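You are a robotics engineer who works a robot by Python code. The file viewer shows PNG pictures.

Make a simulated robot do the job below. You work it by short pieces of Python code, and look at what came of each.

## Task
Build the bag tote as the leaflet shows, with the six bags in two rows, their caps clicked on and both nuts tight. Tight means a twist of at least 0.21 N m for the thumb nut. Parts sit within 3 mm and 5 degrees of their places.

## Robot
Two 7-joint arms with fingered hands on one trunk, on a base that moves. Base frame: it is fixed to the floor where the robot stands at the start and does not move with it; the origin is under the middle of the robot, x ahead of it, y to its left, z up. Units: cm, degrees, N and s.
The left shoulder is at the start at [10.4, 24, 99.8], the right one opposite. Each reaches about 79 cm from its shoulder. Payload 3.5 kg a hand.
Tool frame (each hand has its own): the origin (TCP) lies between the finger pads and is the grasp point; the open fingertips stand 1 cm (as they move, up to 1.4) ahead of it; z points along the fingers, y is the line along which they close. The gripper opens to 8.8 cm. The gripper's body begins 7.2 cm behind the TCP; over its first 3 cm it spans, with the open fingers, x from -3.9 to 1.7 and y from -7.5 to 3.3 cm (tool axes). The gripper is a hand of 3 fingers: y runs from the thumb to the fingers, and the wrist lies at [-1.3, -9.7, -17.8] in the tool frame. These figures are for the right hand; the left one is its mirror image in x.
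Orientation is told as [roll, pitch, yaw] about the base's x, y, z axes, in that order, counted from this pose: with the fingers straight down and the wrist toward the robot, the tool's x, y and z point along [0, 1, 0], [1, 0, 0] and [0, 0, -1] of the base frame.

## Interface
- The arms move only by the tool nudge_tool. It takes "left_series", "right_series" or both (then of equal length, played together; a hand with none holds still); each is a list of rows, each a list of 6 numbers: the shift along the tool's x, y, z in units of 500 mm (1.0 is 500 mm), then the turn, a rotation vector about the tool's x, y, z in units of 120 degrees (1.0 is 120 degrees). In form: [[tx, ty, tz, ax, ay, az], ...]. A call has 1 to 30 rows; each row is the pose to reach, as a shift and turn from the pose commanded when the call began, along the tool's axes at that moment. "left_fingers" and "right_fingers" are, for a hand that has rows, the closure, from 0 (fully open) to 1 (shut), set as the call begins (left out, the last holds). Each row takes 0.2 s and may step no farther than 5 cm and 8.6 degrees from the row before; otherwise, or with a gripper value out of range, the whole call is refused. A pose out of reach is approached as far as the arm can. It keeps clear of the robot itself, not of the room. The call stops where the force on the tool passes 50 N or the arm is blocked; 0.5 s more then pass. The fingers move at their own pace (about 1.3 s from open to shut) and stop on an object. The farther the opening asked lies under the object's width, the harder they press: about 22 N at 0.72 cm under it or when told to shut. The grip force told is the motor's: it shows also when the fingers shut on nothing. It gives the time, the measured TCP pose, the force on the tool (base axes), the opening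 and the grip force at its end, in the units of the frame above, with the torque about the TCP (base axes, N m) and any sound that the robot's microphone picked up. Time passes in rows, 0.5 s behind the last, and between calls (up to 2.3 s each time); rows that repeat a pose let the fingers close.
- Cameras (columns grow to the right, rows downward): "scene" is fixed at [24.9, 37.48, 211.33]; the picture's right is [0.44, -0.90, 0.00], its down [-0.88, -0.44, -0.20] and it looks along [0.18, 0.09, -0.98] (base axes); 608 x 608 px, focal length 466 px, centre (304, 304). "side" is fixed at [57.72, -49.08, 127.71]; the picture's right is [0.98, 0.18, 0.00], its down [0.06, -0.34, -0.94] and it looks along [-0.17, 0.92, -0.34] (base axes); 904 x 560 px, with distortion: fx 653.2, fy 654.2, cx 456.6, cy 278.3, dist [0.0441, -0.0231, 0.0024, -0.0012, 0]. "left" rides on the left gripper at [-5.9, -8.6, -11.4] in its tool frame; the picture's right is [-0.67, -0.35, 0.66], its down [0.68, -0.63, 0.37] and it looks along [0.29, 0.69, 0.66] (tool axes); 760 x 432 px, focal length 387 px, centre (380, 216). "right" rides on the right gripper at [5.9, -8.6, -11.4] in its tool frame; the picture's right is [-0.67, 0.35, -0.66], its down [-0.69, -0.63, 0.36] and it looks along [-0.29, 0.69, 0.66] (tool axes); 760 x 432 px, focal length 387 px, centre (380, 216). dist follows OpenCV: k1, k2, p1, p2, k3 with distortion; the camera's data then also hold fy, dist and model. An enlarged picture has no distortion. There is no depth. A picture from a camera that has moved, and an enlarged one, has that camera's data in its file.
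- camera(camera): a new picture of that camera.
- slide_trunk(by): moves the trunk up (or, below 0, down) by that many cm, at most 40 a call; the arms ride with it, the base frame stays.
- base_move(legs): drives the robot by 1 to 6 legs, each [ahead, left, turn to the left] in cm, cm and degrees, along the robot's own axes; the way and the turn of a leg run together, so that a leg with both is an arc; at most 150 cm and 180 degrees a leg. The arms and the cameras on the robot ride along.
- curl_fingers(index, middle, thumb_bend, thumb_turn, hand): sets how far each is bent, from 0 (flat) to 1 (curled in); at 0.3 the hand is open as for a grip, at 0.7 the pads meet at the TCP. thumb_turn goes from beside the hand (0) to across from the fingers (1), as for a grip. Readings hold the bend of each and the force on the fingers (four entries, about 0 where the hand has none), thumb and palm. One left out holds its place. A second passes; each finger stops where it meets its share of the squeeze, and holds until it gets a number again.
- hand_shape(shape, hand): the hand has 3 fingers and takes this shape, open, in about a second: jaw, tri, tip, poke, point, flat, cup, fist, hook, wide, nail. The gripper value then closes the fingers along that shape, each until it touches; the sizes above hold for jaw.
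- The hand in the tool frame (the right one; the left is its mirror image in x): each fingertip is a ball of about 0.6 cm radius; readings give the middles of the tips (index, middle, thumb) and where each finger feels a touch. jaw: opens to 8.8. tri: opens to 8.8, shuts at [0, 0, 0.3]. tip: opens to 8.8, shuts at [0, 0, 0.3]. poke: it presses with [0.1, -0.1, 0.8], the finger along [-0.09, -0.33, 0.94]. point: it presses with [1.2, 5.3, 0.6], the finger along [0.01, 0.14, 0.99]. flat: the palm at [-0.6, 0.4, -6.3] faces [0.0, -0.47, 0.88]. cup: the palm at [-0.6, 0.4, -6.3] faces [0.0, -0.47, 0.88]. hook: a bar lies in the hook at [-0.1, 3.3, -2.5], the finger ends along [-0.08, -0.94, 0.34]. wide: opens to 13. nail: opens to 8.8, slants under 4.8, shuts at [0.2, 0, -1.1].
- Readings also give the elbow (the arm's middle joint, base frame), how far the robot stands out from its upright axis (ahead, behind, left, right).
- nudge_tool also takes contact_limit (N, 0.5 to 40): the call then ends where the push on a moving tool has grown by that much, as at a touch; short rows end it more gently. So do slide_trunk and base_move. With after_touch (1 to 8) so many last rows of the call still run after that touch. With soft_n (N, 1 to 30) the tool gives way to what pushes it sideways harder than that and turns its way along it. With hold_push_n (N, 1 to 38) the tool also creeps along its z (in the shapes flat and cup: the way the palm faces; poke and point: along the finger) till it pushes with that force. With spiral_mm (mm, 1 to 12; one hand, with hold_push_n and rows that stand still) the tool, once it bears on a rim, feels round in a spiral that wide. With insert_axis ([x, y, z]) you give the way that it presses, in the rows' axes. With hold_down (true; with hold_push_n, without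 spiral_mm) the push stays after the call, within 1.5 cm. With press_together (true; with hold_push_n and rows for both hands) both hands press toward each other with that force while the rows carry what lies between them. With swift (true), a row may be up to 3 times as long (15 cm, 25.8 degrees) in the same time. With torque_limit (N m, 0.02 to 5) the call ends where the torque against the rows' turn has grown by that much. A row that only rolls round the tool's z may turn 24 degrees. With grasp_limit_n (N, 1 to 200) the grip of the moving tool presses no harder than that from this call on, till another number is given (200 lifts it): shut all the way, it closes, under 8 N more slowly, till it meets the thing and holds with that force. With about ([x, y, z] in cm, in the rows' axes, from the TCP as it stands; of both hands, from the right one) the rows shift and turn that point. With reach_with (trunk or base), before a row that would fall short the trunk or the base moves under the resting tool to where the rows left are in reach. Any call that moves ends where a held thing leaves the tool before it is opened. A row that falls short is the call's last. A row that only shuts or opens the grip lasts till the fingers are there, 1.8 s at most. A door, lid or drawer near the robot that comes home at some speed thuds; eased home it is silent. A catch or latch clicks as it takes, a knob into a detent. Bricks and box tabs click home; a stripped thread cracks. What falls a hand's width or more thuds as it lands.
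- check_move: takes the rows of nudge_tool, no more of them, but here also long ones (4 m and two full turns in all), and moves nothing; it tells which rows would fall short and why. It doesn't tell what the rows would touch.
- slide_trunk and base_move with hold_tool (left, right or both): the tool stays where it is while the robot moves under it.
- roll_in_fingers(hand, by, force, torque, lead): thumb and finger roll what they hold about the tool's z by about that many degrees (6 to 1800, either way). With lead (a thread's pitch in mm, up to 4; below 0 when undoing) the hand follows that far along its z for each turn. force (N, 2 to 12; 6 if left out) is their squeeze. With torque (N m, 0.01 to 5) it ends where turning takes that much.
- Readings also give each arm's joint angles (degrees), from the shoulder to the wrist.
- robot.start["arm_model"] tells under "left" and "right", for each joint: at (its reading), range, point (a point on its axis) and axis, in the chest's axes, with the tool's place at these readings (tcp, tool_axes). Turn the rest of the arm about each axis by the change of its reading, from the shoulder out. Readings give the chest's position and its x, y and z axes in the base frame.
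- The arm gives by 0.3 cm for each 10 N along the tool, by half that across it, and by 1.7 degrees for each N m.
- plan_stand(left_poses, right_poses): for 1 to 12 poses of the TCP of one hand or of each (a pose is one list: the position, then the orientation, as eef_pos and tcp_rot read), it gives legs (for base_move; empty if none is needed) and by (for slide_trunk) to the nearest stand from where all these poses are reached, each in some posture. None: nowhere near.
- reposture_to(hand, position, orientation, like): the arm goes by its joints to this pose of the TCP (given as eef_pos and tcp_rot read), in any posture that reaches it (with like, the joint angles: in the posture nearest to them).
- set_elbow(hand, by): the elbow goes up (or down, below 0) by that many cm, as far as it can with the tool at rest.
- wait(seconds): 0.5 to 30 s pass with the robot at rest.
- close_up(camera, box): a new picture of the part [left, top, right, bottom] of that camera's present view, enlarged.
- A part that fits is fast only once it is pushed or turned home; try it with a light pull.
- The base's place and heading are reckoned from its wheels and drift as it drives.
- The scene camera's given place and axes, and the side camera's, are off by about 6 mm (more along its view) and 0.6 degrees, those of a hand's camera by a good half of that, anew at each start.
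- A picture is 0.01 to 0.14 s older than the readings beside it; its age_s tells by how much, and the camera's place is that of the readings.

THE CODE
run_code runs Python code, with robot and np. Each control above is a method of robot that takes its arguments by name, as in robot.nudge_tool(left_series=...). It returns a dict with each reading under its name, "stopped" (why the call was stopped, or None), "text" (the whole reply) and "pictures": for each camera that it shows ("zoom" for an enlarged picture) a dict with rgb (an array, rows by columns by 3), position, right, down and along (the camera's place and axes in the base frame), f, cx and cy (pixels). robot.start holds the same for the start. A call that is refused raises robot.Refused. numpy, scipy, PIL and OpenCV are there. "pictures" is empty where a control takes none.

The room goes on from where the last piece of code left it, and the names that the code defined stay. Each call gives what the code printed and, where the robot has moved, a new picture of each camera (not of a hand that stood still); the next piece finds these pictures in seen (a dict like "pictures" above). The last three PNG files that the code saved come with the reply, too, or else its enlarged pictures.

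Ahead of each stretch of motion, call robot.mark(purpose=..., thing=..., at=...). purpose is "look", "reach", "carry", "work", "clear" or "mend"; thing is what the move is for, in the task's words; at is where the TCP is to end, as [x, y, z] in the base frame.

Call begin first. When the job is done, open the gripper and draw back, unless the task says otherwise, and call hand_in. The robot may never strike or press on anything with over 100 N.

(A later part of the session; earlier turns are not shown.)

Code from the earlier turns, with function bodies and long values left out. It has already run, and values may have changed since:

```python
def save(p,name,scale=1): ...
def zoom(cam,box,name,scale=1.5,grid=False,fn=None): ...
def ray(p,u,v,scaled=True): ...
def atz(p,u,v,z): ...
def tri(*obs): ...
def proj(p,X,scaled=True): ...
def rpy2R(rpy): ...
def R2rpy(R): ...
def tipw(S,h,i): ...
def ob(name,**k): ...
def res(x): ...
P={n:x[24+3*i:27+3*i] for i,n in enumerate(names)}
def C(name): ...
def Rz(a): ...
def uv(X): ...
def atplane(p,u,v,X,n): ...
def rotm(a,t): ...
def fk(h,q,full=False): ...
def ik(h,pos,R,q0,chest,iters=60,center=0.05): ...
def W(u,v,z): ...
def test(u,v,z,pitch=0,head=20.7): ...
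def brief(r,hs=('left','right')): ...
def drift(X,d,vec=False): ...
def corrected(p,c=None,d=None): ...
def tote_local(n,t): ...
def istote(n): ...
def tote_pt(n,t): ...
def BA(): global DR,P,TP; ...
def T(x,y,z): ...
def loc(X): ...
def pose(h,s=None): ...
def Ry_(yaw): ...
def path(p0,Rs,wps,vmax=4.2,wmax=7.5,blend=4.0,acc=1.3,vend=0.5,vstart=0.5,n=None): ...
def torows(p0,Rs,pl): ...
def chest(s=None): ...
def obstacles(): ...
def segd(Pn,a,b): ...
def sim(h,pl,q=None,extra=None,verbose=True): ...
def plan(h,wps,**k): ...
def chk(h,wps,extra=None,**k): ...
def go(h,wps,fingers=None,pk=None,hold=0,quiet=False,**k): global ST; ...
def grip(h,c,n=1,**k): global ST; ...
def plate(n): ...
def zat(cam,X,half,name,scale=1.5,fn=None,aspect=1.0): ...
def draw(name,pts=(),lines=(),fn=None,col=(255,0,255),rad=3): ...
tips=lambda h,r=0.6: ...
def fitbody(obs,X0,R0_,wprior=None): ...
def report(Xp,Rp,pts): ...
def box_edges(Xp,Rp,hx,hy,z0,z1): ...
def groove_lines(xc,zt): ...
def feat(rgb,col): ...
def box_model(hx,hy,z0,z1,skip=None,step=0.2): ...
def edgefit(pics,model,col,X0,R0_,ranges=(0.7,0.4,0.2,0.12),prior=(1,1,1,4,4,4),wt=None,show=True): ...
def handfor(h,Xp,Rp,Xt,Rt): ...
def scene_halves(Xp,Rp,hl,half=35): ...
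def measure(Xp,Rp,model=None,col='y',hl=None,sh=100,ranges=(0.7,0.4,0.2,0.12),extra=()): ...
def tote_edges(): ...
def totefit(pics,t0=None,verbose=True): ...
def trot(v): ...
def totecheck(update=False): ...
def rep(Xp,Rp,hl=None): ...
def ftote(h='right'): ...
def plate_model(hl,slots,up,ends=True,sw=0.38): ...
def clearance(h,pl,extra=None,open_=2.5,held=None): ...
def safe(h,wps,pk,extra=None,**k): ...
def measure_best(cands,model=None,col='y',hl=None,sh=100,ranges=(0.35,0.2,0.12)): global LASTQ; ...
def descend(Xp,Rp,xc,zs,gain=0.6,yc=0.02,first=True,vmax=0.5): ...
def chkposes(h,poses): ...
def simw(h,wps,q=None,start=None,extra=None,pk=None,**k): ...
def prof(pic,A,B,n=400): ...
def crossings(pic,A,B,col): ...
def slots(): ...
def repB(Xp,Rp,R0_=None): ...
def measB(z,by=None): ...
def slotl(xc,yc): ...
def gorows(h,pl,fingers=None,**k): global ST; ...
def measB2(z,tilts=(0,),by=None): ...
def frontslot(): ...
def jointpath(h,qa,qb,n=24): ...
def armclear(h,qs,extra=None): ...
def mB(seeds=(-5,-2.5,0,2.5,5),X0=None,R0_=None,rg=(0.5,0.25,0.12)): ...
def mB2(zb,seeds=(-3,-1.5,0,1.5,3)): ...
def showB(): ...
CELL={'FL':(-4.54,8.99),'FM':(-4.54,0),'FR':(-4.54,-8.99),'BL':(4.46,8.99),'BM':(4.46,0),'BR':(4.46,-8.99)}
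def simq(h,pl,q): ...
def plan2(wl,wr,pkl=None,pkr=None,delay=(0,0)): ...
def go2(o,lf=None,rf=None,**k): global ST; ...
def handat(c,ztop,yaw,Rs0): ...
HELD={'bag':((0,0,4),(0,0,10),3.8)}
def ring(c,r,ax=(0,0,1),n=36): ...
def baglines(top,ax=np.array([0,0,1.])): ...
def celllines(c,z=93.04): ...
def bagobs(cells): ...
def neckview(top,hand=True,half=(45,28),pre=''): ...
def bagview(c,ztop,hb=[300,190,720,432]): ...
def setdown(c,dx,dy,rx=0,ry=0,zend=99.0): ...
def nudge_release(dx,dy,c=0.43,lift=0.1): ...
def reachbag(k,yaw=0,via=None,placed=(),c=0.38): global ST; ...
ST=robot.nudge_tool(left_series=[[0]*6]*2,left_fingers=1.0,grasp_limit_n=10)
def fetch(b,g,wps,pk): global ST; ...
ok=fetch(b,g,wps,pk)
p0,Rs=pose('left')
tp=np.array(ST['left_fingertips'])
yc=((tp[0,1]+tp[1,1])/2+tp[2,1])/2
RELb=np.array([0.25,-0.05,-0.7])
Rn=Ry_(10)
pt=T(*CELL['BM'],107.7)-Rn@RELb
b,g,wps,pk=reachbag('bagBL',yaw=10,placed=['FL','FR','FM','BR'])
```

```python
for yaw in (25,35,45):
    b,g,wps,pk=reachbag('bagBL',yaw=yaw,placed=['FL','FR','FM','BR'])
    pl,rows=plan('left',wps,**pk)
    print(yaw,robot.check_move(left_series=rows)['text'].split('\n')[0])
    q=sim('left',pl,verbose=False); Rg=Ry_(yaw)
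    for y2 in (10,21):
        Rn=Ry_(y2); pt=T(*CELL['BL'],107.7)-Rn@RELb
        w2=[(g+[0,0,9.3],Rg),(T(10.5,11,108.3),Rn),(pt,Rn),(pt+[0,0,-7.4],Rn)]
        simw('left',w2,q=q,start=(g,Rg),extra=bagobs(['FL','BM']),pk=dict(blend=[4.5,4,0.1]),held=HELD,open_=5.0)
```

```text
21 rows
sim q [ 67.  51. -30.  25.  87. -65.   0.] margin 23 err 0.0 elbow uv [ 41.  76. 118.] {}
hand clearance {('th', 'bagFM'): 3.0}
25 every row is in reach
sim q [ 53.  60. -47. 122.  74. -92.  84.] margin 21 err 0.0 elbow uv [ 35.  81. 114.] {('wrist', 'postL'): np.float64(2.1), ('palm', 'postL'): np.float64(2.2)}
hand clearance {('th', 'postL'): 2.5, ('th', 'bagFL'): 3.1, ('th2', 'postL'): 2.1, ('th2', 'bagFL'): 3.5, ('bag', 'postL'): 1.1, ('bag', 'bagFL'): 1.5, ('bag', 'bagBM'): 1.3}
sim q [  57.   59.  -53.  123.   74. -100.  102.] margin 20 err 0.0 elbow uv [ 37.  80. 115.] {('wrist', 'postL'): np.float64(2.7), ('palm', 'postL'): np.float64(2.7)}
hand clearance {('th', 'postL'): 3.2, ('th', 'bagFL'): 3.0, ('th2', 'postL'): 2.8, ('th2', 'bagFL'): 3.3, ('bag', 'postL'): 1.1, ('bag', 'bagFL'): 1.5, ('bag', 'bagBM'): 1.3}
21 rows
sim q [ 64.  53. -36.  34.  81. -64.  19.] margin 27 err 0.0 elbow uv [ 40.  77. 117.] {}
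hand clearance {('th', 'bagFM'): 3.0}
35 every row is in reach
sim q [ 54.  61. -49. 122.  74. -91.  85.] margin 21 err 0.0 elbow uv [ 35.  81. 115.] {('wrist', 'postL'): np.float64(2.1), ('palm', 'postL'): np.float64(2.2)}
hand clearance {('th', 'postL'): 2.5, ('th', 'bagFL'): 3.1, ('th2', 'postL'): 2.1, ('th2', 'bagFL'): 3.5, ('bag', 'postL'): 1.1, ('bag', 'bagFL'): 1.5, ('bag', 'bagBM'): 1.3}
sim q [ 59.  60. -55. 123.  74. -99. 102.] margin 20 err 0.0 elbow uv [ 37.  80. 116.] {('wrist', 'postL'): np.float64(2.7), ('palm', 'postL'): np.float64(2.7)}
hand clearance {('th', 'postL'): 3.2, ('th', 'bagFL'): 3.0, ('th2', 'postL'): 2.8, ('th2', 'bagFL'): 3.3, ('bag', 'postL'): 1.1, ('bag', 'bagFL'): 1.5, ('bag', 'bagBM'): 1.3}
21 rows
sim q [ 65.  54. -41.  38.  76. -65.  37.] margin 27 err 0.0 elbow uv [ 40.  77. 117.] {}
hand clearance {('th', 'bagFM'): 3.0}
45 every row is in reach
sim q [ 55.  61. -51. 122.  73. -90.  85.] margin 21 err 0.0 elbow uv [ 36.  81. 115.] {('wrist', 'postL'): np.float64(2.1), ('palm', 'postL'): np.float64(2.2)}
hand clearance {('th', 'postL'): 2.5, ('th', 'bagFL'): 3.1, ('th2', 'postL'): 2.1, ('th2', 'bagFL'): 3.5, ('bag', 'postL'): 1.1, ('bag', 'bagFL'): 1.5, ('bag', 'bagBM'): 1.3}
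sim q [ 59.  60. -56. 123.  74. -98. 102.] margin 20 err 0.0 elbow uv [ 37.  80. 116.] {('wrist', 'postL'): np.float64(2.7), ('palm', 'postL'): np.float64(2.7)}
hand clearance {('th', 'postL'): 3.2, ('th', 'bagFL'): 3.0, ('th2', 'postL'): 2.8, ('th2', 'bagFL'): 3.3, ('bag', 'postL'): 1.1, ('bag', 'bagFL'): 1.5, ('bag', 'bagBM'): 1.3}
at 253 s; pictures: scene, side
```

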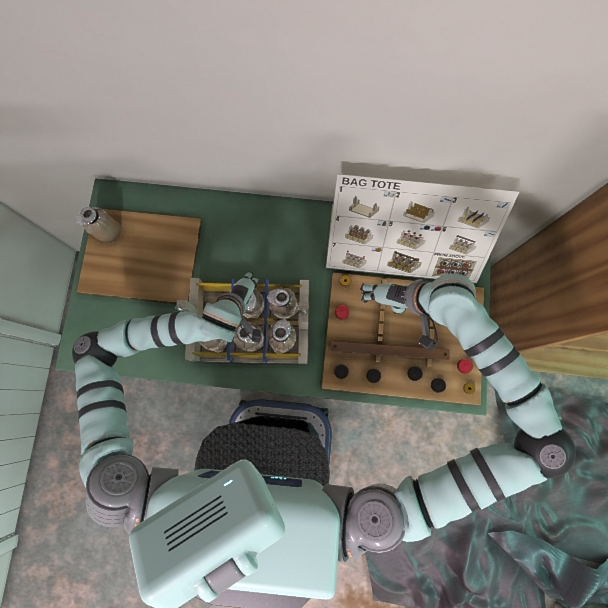

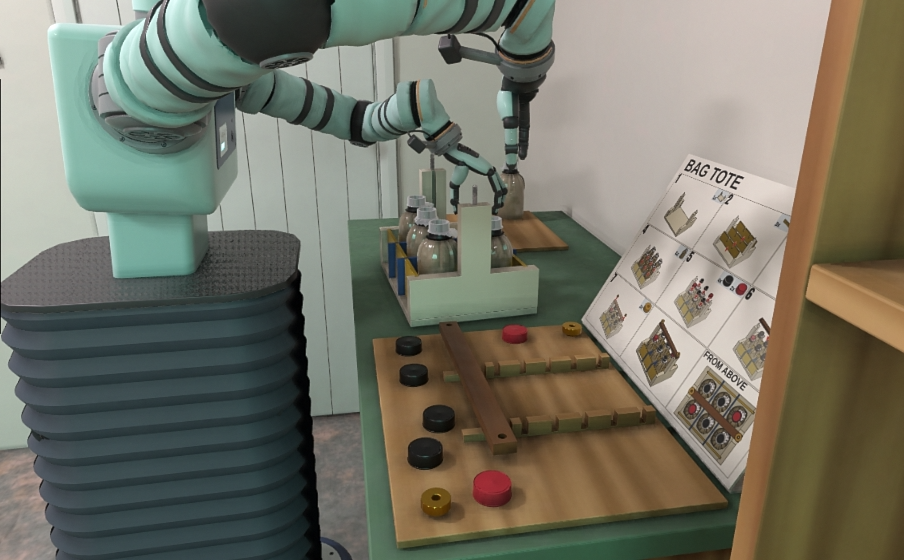

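```python
b,g,wps,pk=reachbag('bagBL',yaw=33,placed=['FL','FR','FM','BR'])
g=g+[0,0,0.2]; wps[-1]=(g,wps[-1][1])
robot.mark(purpose='reach',thing='bag',at=[float(v) for v in g])
go('left',wps,pk=pk,fingers=0.38)
p0,Rs=pose('left'); print(Rs.T@(b-p0))
zat('scene',b+[0,0,-1],28,'c',1.2); draw('c',pts=tips('left'),lines=ring(b,1.65))
zat('scene',T(0,0,100),62,'t',1.7); draw('t',lines=sum([ring(T(*CELL[c],100.22),1.65) for c in CELL],[]))
```

```text
21 rows
sim q [ 65.  53. -35.  33.  82. -64.  16.] margin 27 err 0.0 elbow uv [ 40.  77. 117.] {}
hand clearance {('th', 'bagFM'): 3.0}
stopped: None | clock 257.9
left [40.97, 108.9, 99.2] [0.3, 0.1, 33.1] F [-0.2, 0.3, 0.5] T [0.03, 0.0, 0.02] w 5.26 g 0.0 q [62.8, 52.0, -26.0, 35.3, 75.9, -68.3, 17.3] el [9.65, 86.41, 116.44]
  >> left joints allow a turn about the tool's z of: [10.0, -50.0]
[-0.   -0.26 -0.41]
at 258 s; pictures: scene, left, side, c.png, t.png
```

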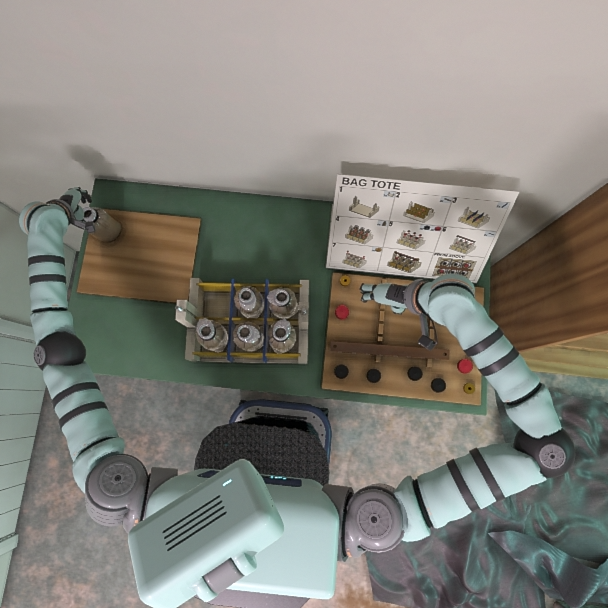

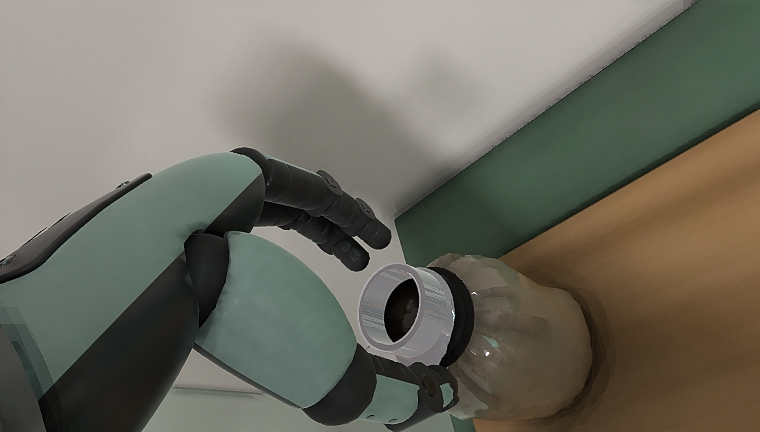

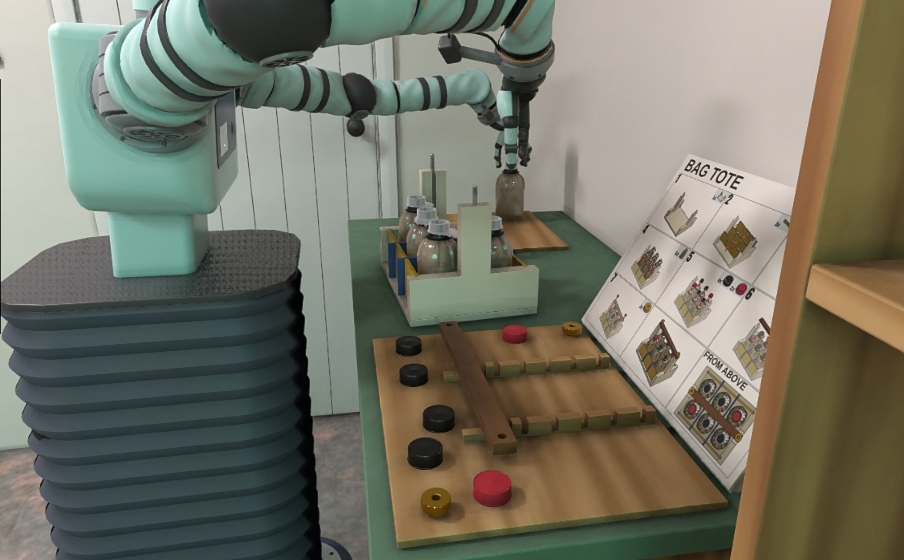

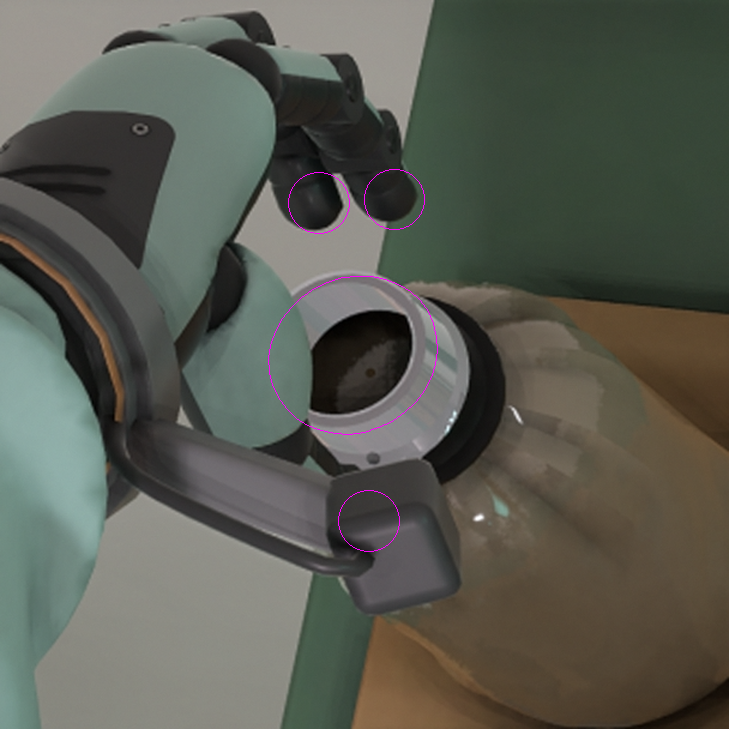

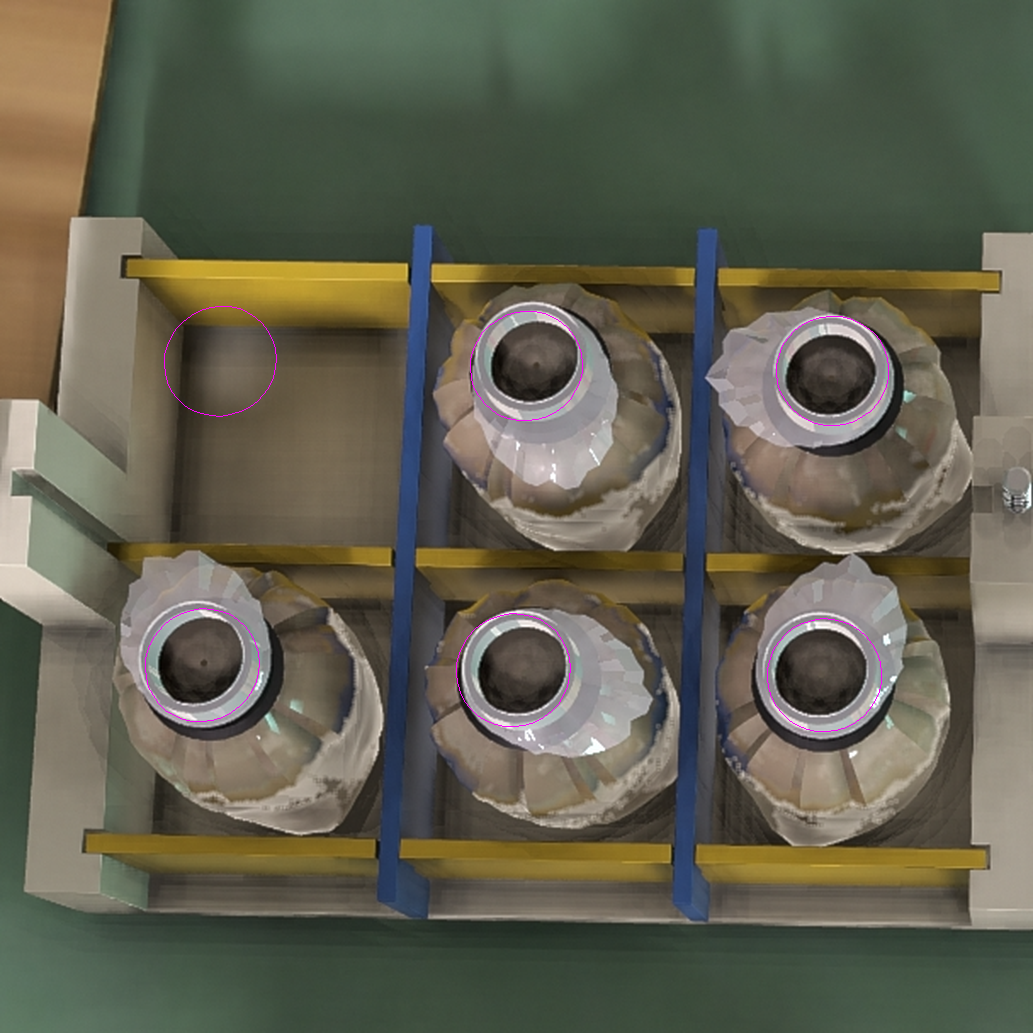

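```python
p0,Rs=pose('left'); g2=p0+Rs@np.array([-0.2,0,0.3])
robot.mark(purpose='reach',thing='bag',at=[float(v) for v in g2])
gorows('left',[(g2,Rs)]*6,fingers=1.0,grasp_limit_n=10); brief(ST,('left',)); print(ST['left_fingertips'],ST['left_finger forces'])
zat('scene',b+[0,0,-1],28,'g',1.0); draw('g',pts=tips('left'),lines=ring(b,1.65))
```

```text
stopped: None | clock 260.3
left [41.14, 108.43, 98.87] [0.4, 0.1, 33.0] F [0.2, 0.7, 0.6] T [0.02, 0.0, -0.02] w 2.17 g 10.0 q [61.6, 52.2, -26.2, 37.5, 75.5, -68.3, 19.0] el [9.54, 86.48, 116.06]
  >> left joints allow a turn about the tool's z of: [10.0, -50.0]
[[-0.53, 1.49, 0.26], [1.04, 1.64, 0.33], [0.08, -1.96, 0.15]] [4.9, 2.9, 0.1, 0.0, 7.5, 0.0]
at 260 s; pictures: scene, left, side, g.png
```

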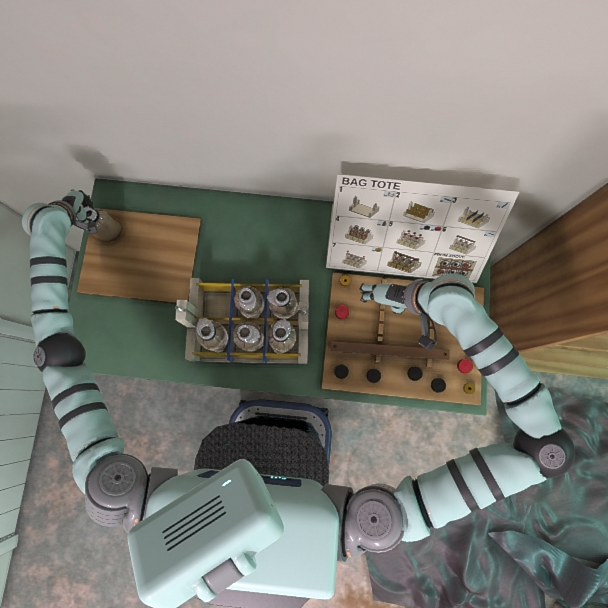

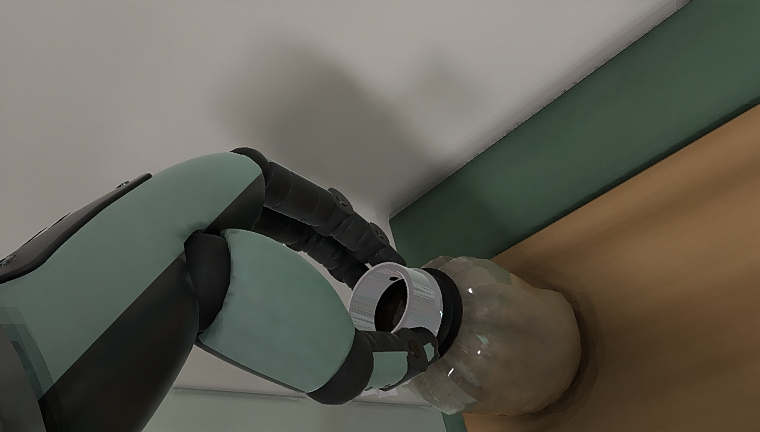

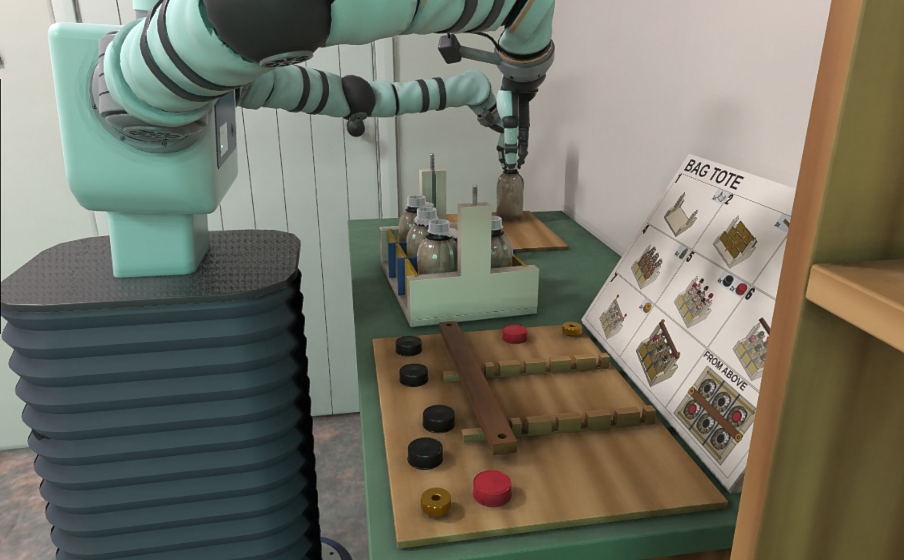

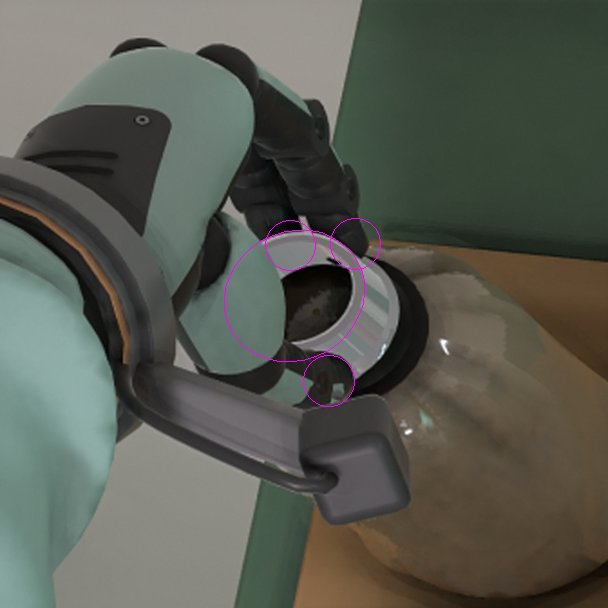

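```python
p0,Rs=pose('left')
RELb=np.array([0.35,-0.08,-0.7])
Rn=Rz(-13)@Rs; pt=T(*CELL['BL'],107.7)-Rn@RELb
wps=[(p0+[0,0,7],Rs),(T(17,24,108.4),Rs),(T(10.5,9.5,108.4),Rn),(pt,Rn)]
pk=dict(blend=[4.5,5,4],vmax=4.0,acc=0.7,vstart=0.2,vend=0.3)
safe('left',wps,pk,extra=bagobs(['FL','BM']),held=HELD,open_=3.3)
robot.mark(purpose='carry',thing='bag',at=[float(v) for v in pt])
go('left',wps,pk=pk); print(ST['left_fingertips'])
bagview('BL',pose('left')[0][2]+0.7)
```

```text
19 rows
sim q [  66.   61.  -48.  123.   89. -108.  103.] margin 21 err 0.0 elbow uv [ 38.  80. 119.] {}
hand clearance {('bag', 'postL'): 1.2, ('bag', 'bagFL'): 2.1, ('bag', 'bagBM'): 1.9}
stopped: None | clock 265.1
left [36.27, 70.11, 107.04] [0.4, 0.2, 20.3] F [-0.4, -0.2, -3.4] T [-0.03, 0.02, -0.02] w 1.91 g 10.0 q [61.0, 57.5, -41.5, 123.7, 90.1, -115.6, 103.9] el [7.67, 87.73, 116.28]
  >> left joints allow a turn about the tool's z of: [130.0, -50.0]
[[-0.47, 1.4, 0.23], [0.91, 1.37, 0.34], [-0.02, -1.84, 0.17]]
at 265 s; pictures: scene, left, side, s.png, c.png, h.png
```

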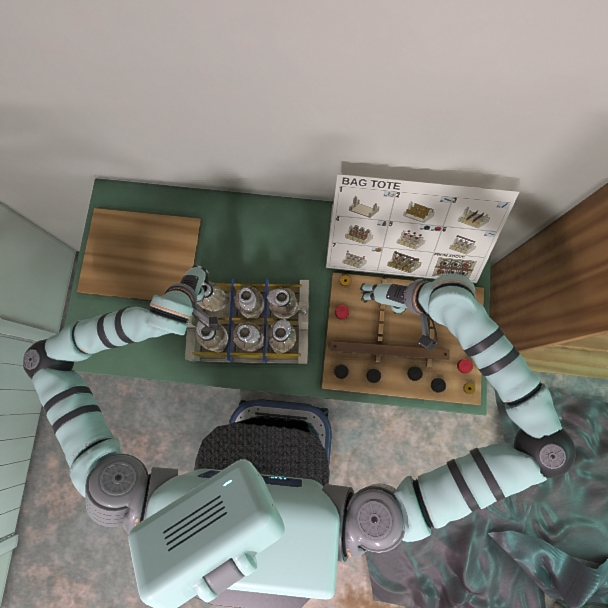

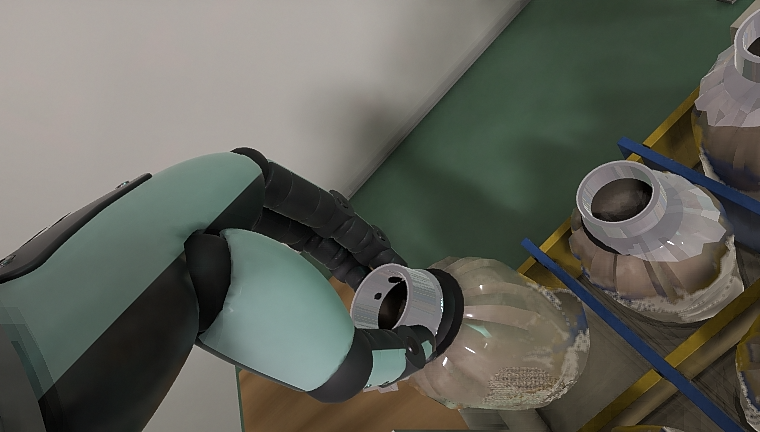

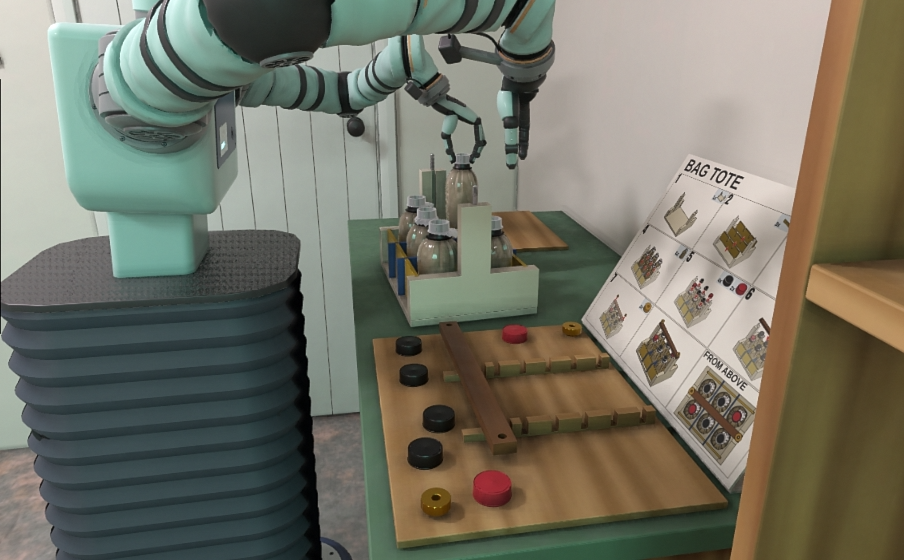

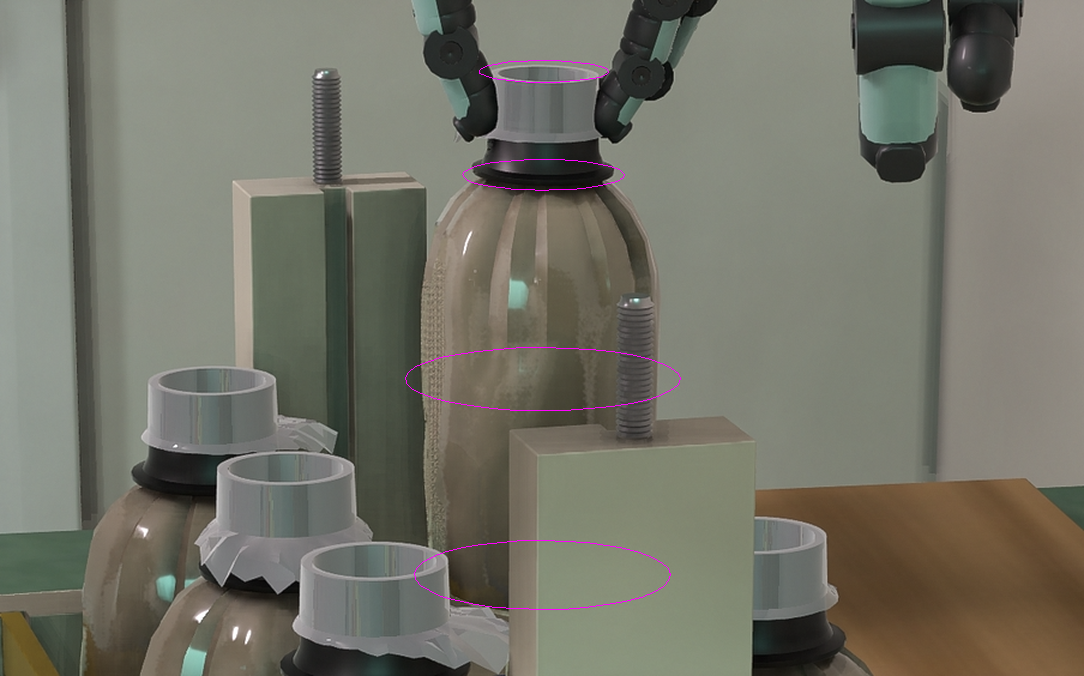

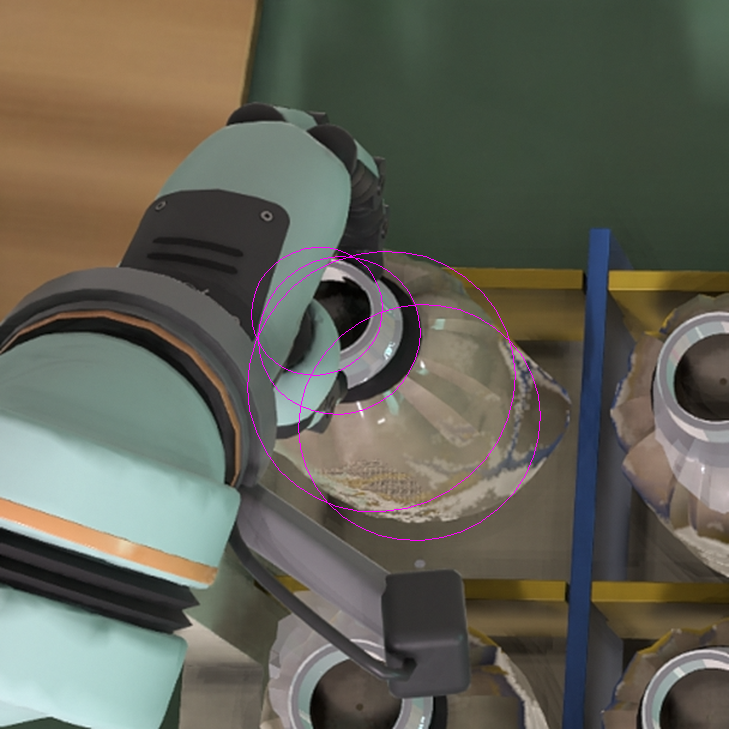

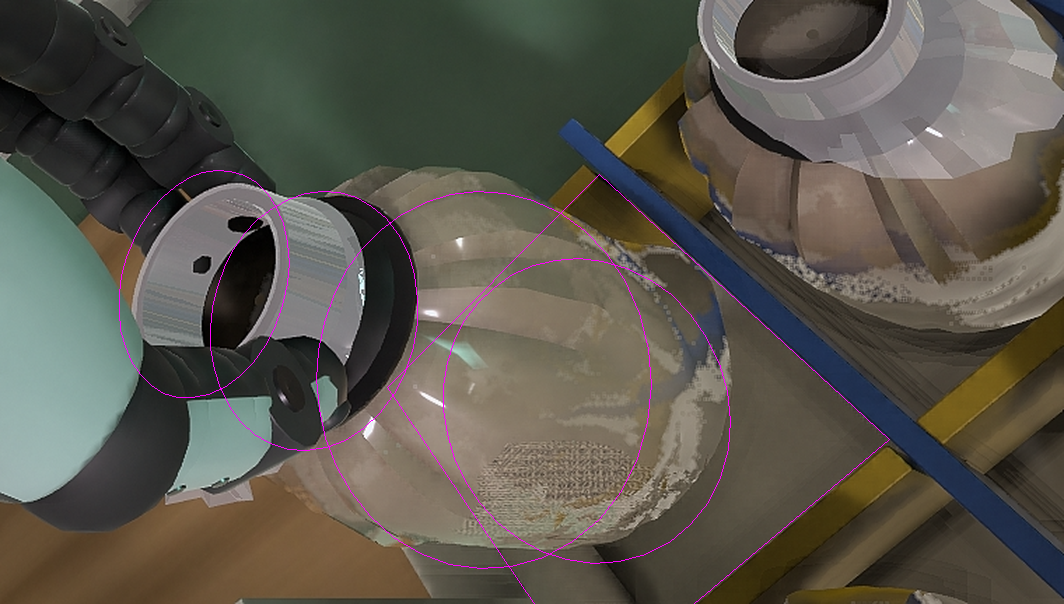

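```python
setdown('BL',0.02,0.03,0.3,0,zend=99.0)
bagview('BL',100.22)
```

```text
stopped: stopped in row 18 (left hand): the force on the tool changed by as much as was asked; the commanded pose now lies on the row's line, as far along as the tool got | clock 269.4
left [36.26, 70.15, 99.39] [0.4, 0.2, 20.3] F [-0.8, -0.1, -1.4] T [-0.01, -0.02, -0.01] w 1.96 g 10.5 q [50.4, 53.3, -43.7, 122.3, 74.1, -108.2, 98.5] el [5.98, 86.51, 111.05]
  >> left joints allow a turn about the tool's z of: [150.0, -40.0] | stopped in row 18 (left hand): the force on the tool changed by as much as was asked; the commanded pose now lies on the row's line, as far along as the tool got
at 269 s; pictures: scene, left, side, s.png, c.png, h.png
```

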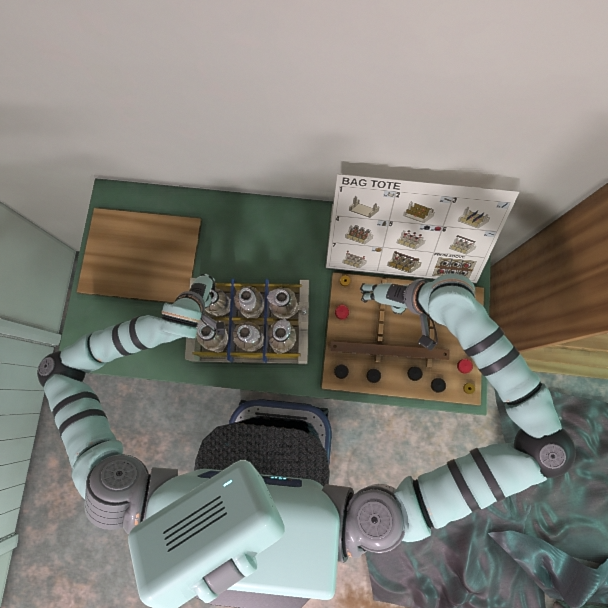

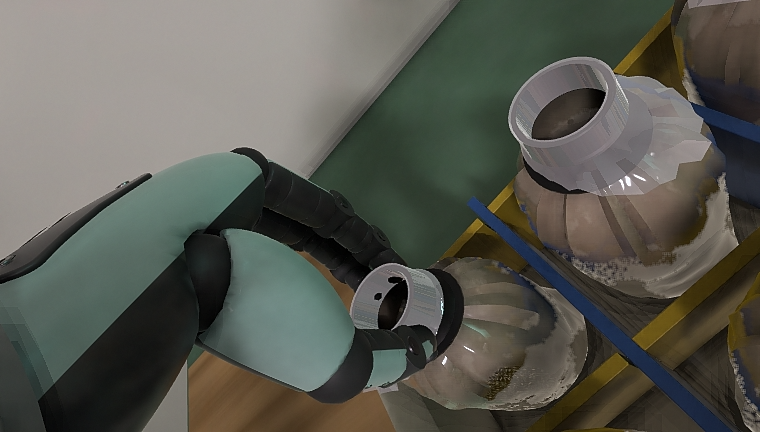

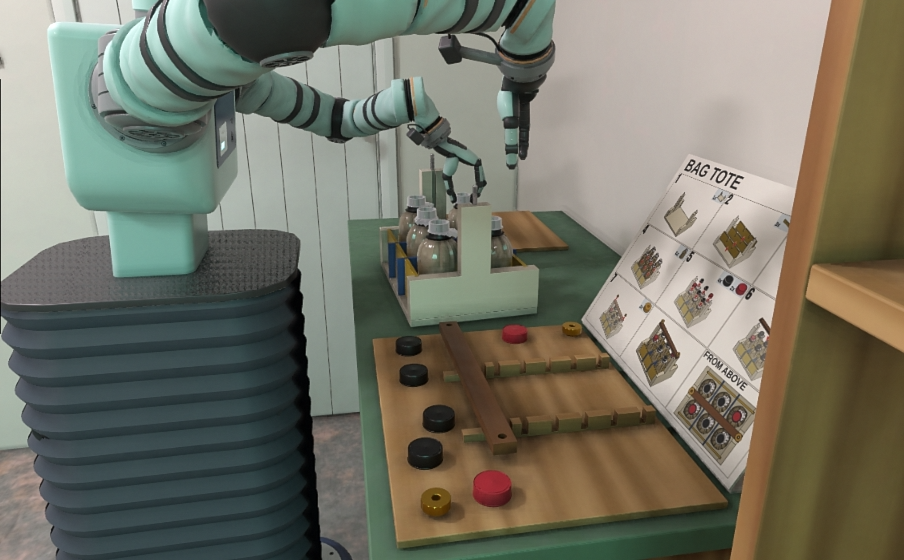

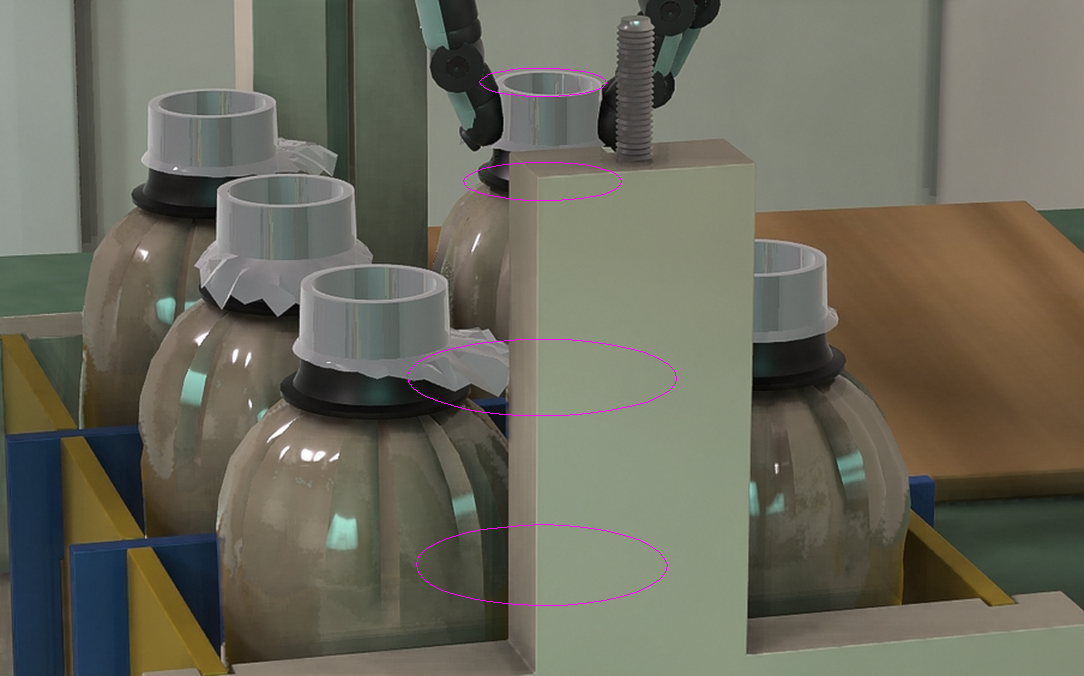

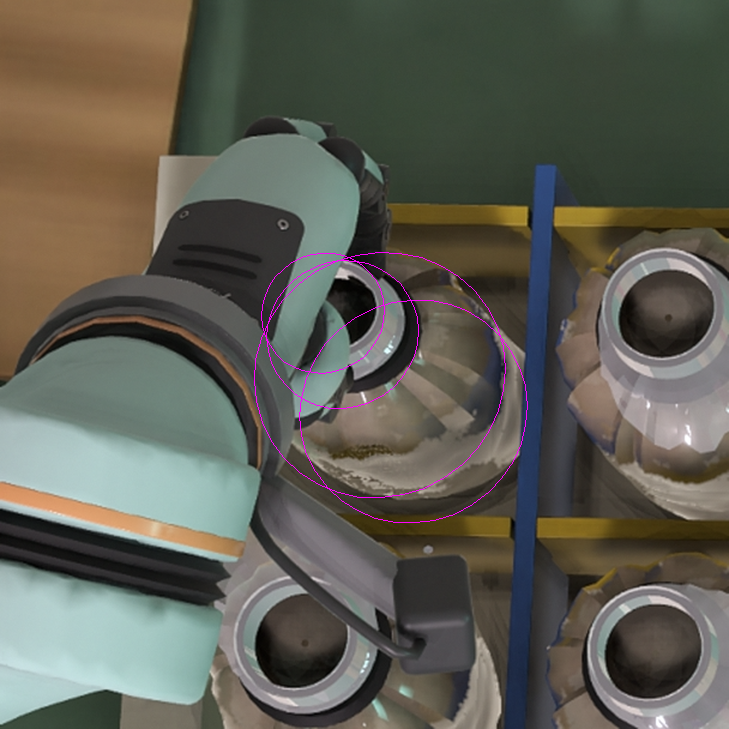

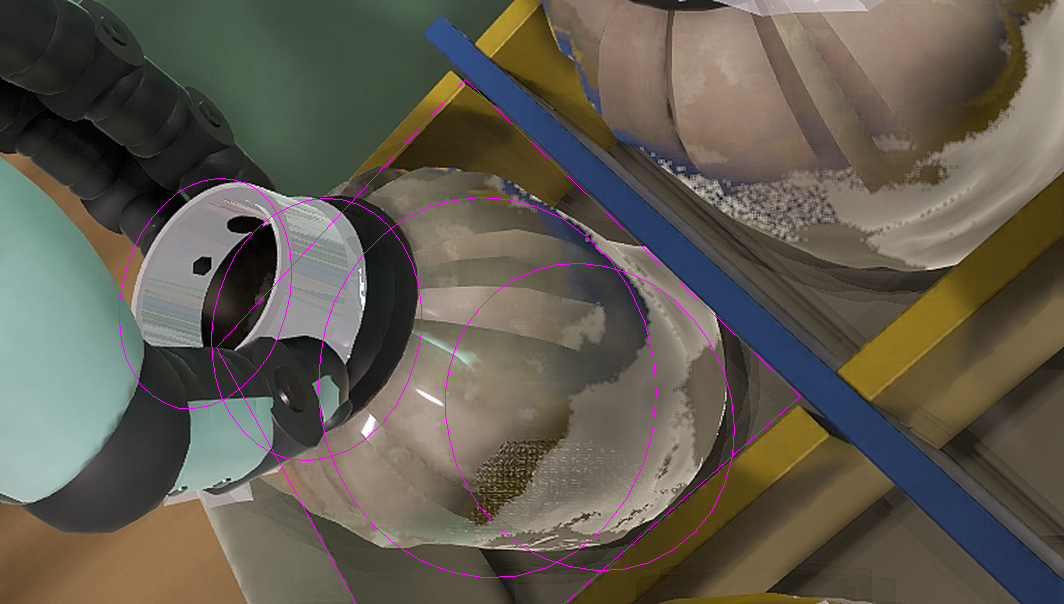

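```python
nudge_release(0,0,c=0.42)
zoom('side',[650,330,790,480],'lf',1.3)
zat('side',P['capr1']+[0,0,-0.5],25,'cp',1.0); draw('cp',lines=ring(P['capr1'],2.0)+ring(P['capr1']-[0,0,1.65],2.0))
qR=np.array(ST['right_joint angles'],float); pR,RR_=pose('right')
BO=bagobs(list(CELL))
for k,c in (('capr1','BR'),('capk1','FR'),('capk2','FM'),('capk4','BL'),('capr2','FL')):
  for yp in (20,45,70):
    Rg=Ry_(yp); g=P[k]+[0,0,-0.55]
    print(k,c,yp,end=' ')
    pl=path(pR,RR_,[(g+[0,0,12],Rg),(g,Rg)]); q,mm,me,pts,_=simq('right',pl,qR); print('pick',q.round(),round(mm),round(me,1),uv(pts[3]).round(),end=' ')
    Rn=Ry_(40); pt=T(*CELL[c],100.2)
    pl=path(g,Rg,[(np.r_[g[:2],110],Rg),(pt+[0,0,10],Rn),(pt,Rn)],blend=8); q,mm,me,pts,_=simq('right',pl,q); print('place',q.round(),round(mm),round(me,1),loc(pts[3]).round())
```

```text
stopped: None | clock 270.8
left [36.25, 70.11, 99.36] [0.4, 0.2, 20.3] F [-0.2, 0.0, -0.4] T [0.03, -0.03, 0.0] w 5.07 g 0.0 q [50.4, 53.3, -43.8, 122.2, 74.0, -108.2, 98.6] el [6.13, 86.67, 111.38]
  >> left joints allow a turn about the tool's z of: [150.0, -40.0]
tips [[-0.49, 3.15, 0.41], [0.9, 3.12, 0.28], [0.06, -3.3, 0.35]] ff [0.0, 0.0, 0.0, 0.0, 0.0, 0.1]
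capr1 BR 20 pick [ 66.  54. -85. 109.  52. -76. 111.] 22 0.0 [ 41.  -6. 115.] place [ 83.  39. -76. 107.  74. -86.  97.] 24 0.0 [-13. -40. 120.]
capr1 BR 45 pick [ 64.  59. -83. 107.  51. -52.  75.] 23 0.0 [ 39.  -9. 116.] place [ 88.  40. -82. 107.  75. -80.  99.] 26 0.0 [-12. -40. 123.]
capr1 BR 70 pick [ 64.  60. -82. 100.  76. -36.  23.] 23 0.0 [ 39.  -9. 116.] place [ 91.  40. -85. 107.  75. -77. 100.] 31 0.0 [-12. -40. 124.]
capk1 FR 20 pick [  52.   61.  -86.  140.   44. -102.  133.] 0 7.9 [ 35. -11. 112.] place [  78.   40.  -73.  126.   76. -103.  116.] 0 9.5 [-13. -41. 118.]
capk1 FR 45 pick [ 50.  70. -84. 139.  33. -71.  97.] 0 6.8 [ 33. -14. 115.] place [ 84.  42. -79. 126.  76. -97. 118.] 0 9.4 [-13. -41. 121.]
capk1 FR 70 pick [ 49.  74. -81. 134.  42. -45.  56.] 0 0.0 [ 31. -15. 116.] place [ 90.  43. -85. 126.  75. -92. 119.] 0 3.0 [-13. -41. 124.]
capk2 FM 20 pick [ 43.  80. -82. 141.  32. -79. 119.] 0 10.5 [ 28. -17. 117.] place [  89.   25.  -80.  113.   79. -102.  123.] 0 12.8 [-11. -32. 121.]
capk2 FM 45 pick [ 43.  87. -82. 137.  26. -48.  87.] 0 5.0 [ 26. -18. 120.] place [ 92.  25. -83. 113.  79. -98. 124.] 0 8.1 [-10. -32. 123.]
capk2 FM 70 pick [ 44.  89. -79. 130.  49. -25.  34.] 4 0.0 [ 26. -18. 121.] place [ 96.  25. -86. 113.  79. -94. 125.] 0 1.5 [-10. -31. 124.]
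capk4 BL 20 pick [  52.  105. -101.  127.    5.  -31.  113.] 7 0.0 [ 20. -18. 128.] place [ 90.   6. -74.  76.  75. -91. 101.] 0 1.7 [-11. -23. 119.]
capk4 BL 45 pick [ 20. 106. -66. 119.  22.  -4.  63.] 15 0.1 [ 19. -19. 127.] place [ 90.   6. -74.  76.  75. -91. 101.] 2 0.0 [-11. -23. 119.]
capk4 BL 70 pick [ 41. 104. -85. 110. 164. -22. -91.] 0 1.2 [ 21. -19. 127.] place [ 94.   7. -78.  76.  77. -87. 102.] 0 0.0 [-11. -22. 121.]
capr2 FL 20 pick [ 40. 102. -83. 108.  30. -15.  81.] 21 0.0 [ 21. -19. 126.] place [ 98.   9. -83.  96.  81. -96. 124.] 0 0.0 [-11. -23. 123.]
capr2 FL 45 pick [ 35. 100. -76.  98. 156. -15. -65.] 6 0.0 [ 21. -19. 125.] place [ 96.   9. -82.  96.  81. -98. 123.] 3 0.0 [-11. -23. 122.]
capr2 FL 70 pick [ 26.  94. -60.  86. 161. -44. -77.] 0 1.6 [ 22. -19. 122.] place [ 97.   9. -83.  96.  81. -97. 123.] 0 3.2 [-11. -23. 123.]
at 271 s; pictures: scene, left, side, lf.png, cp.png
```

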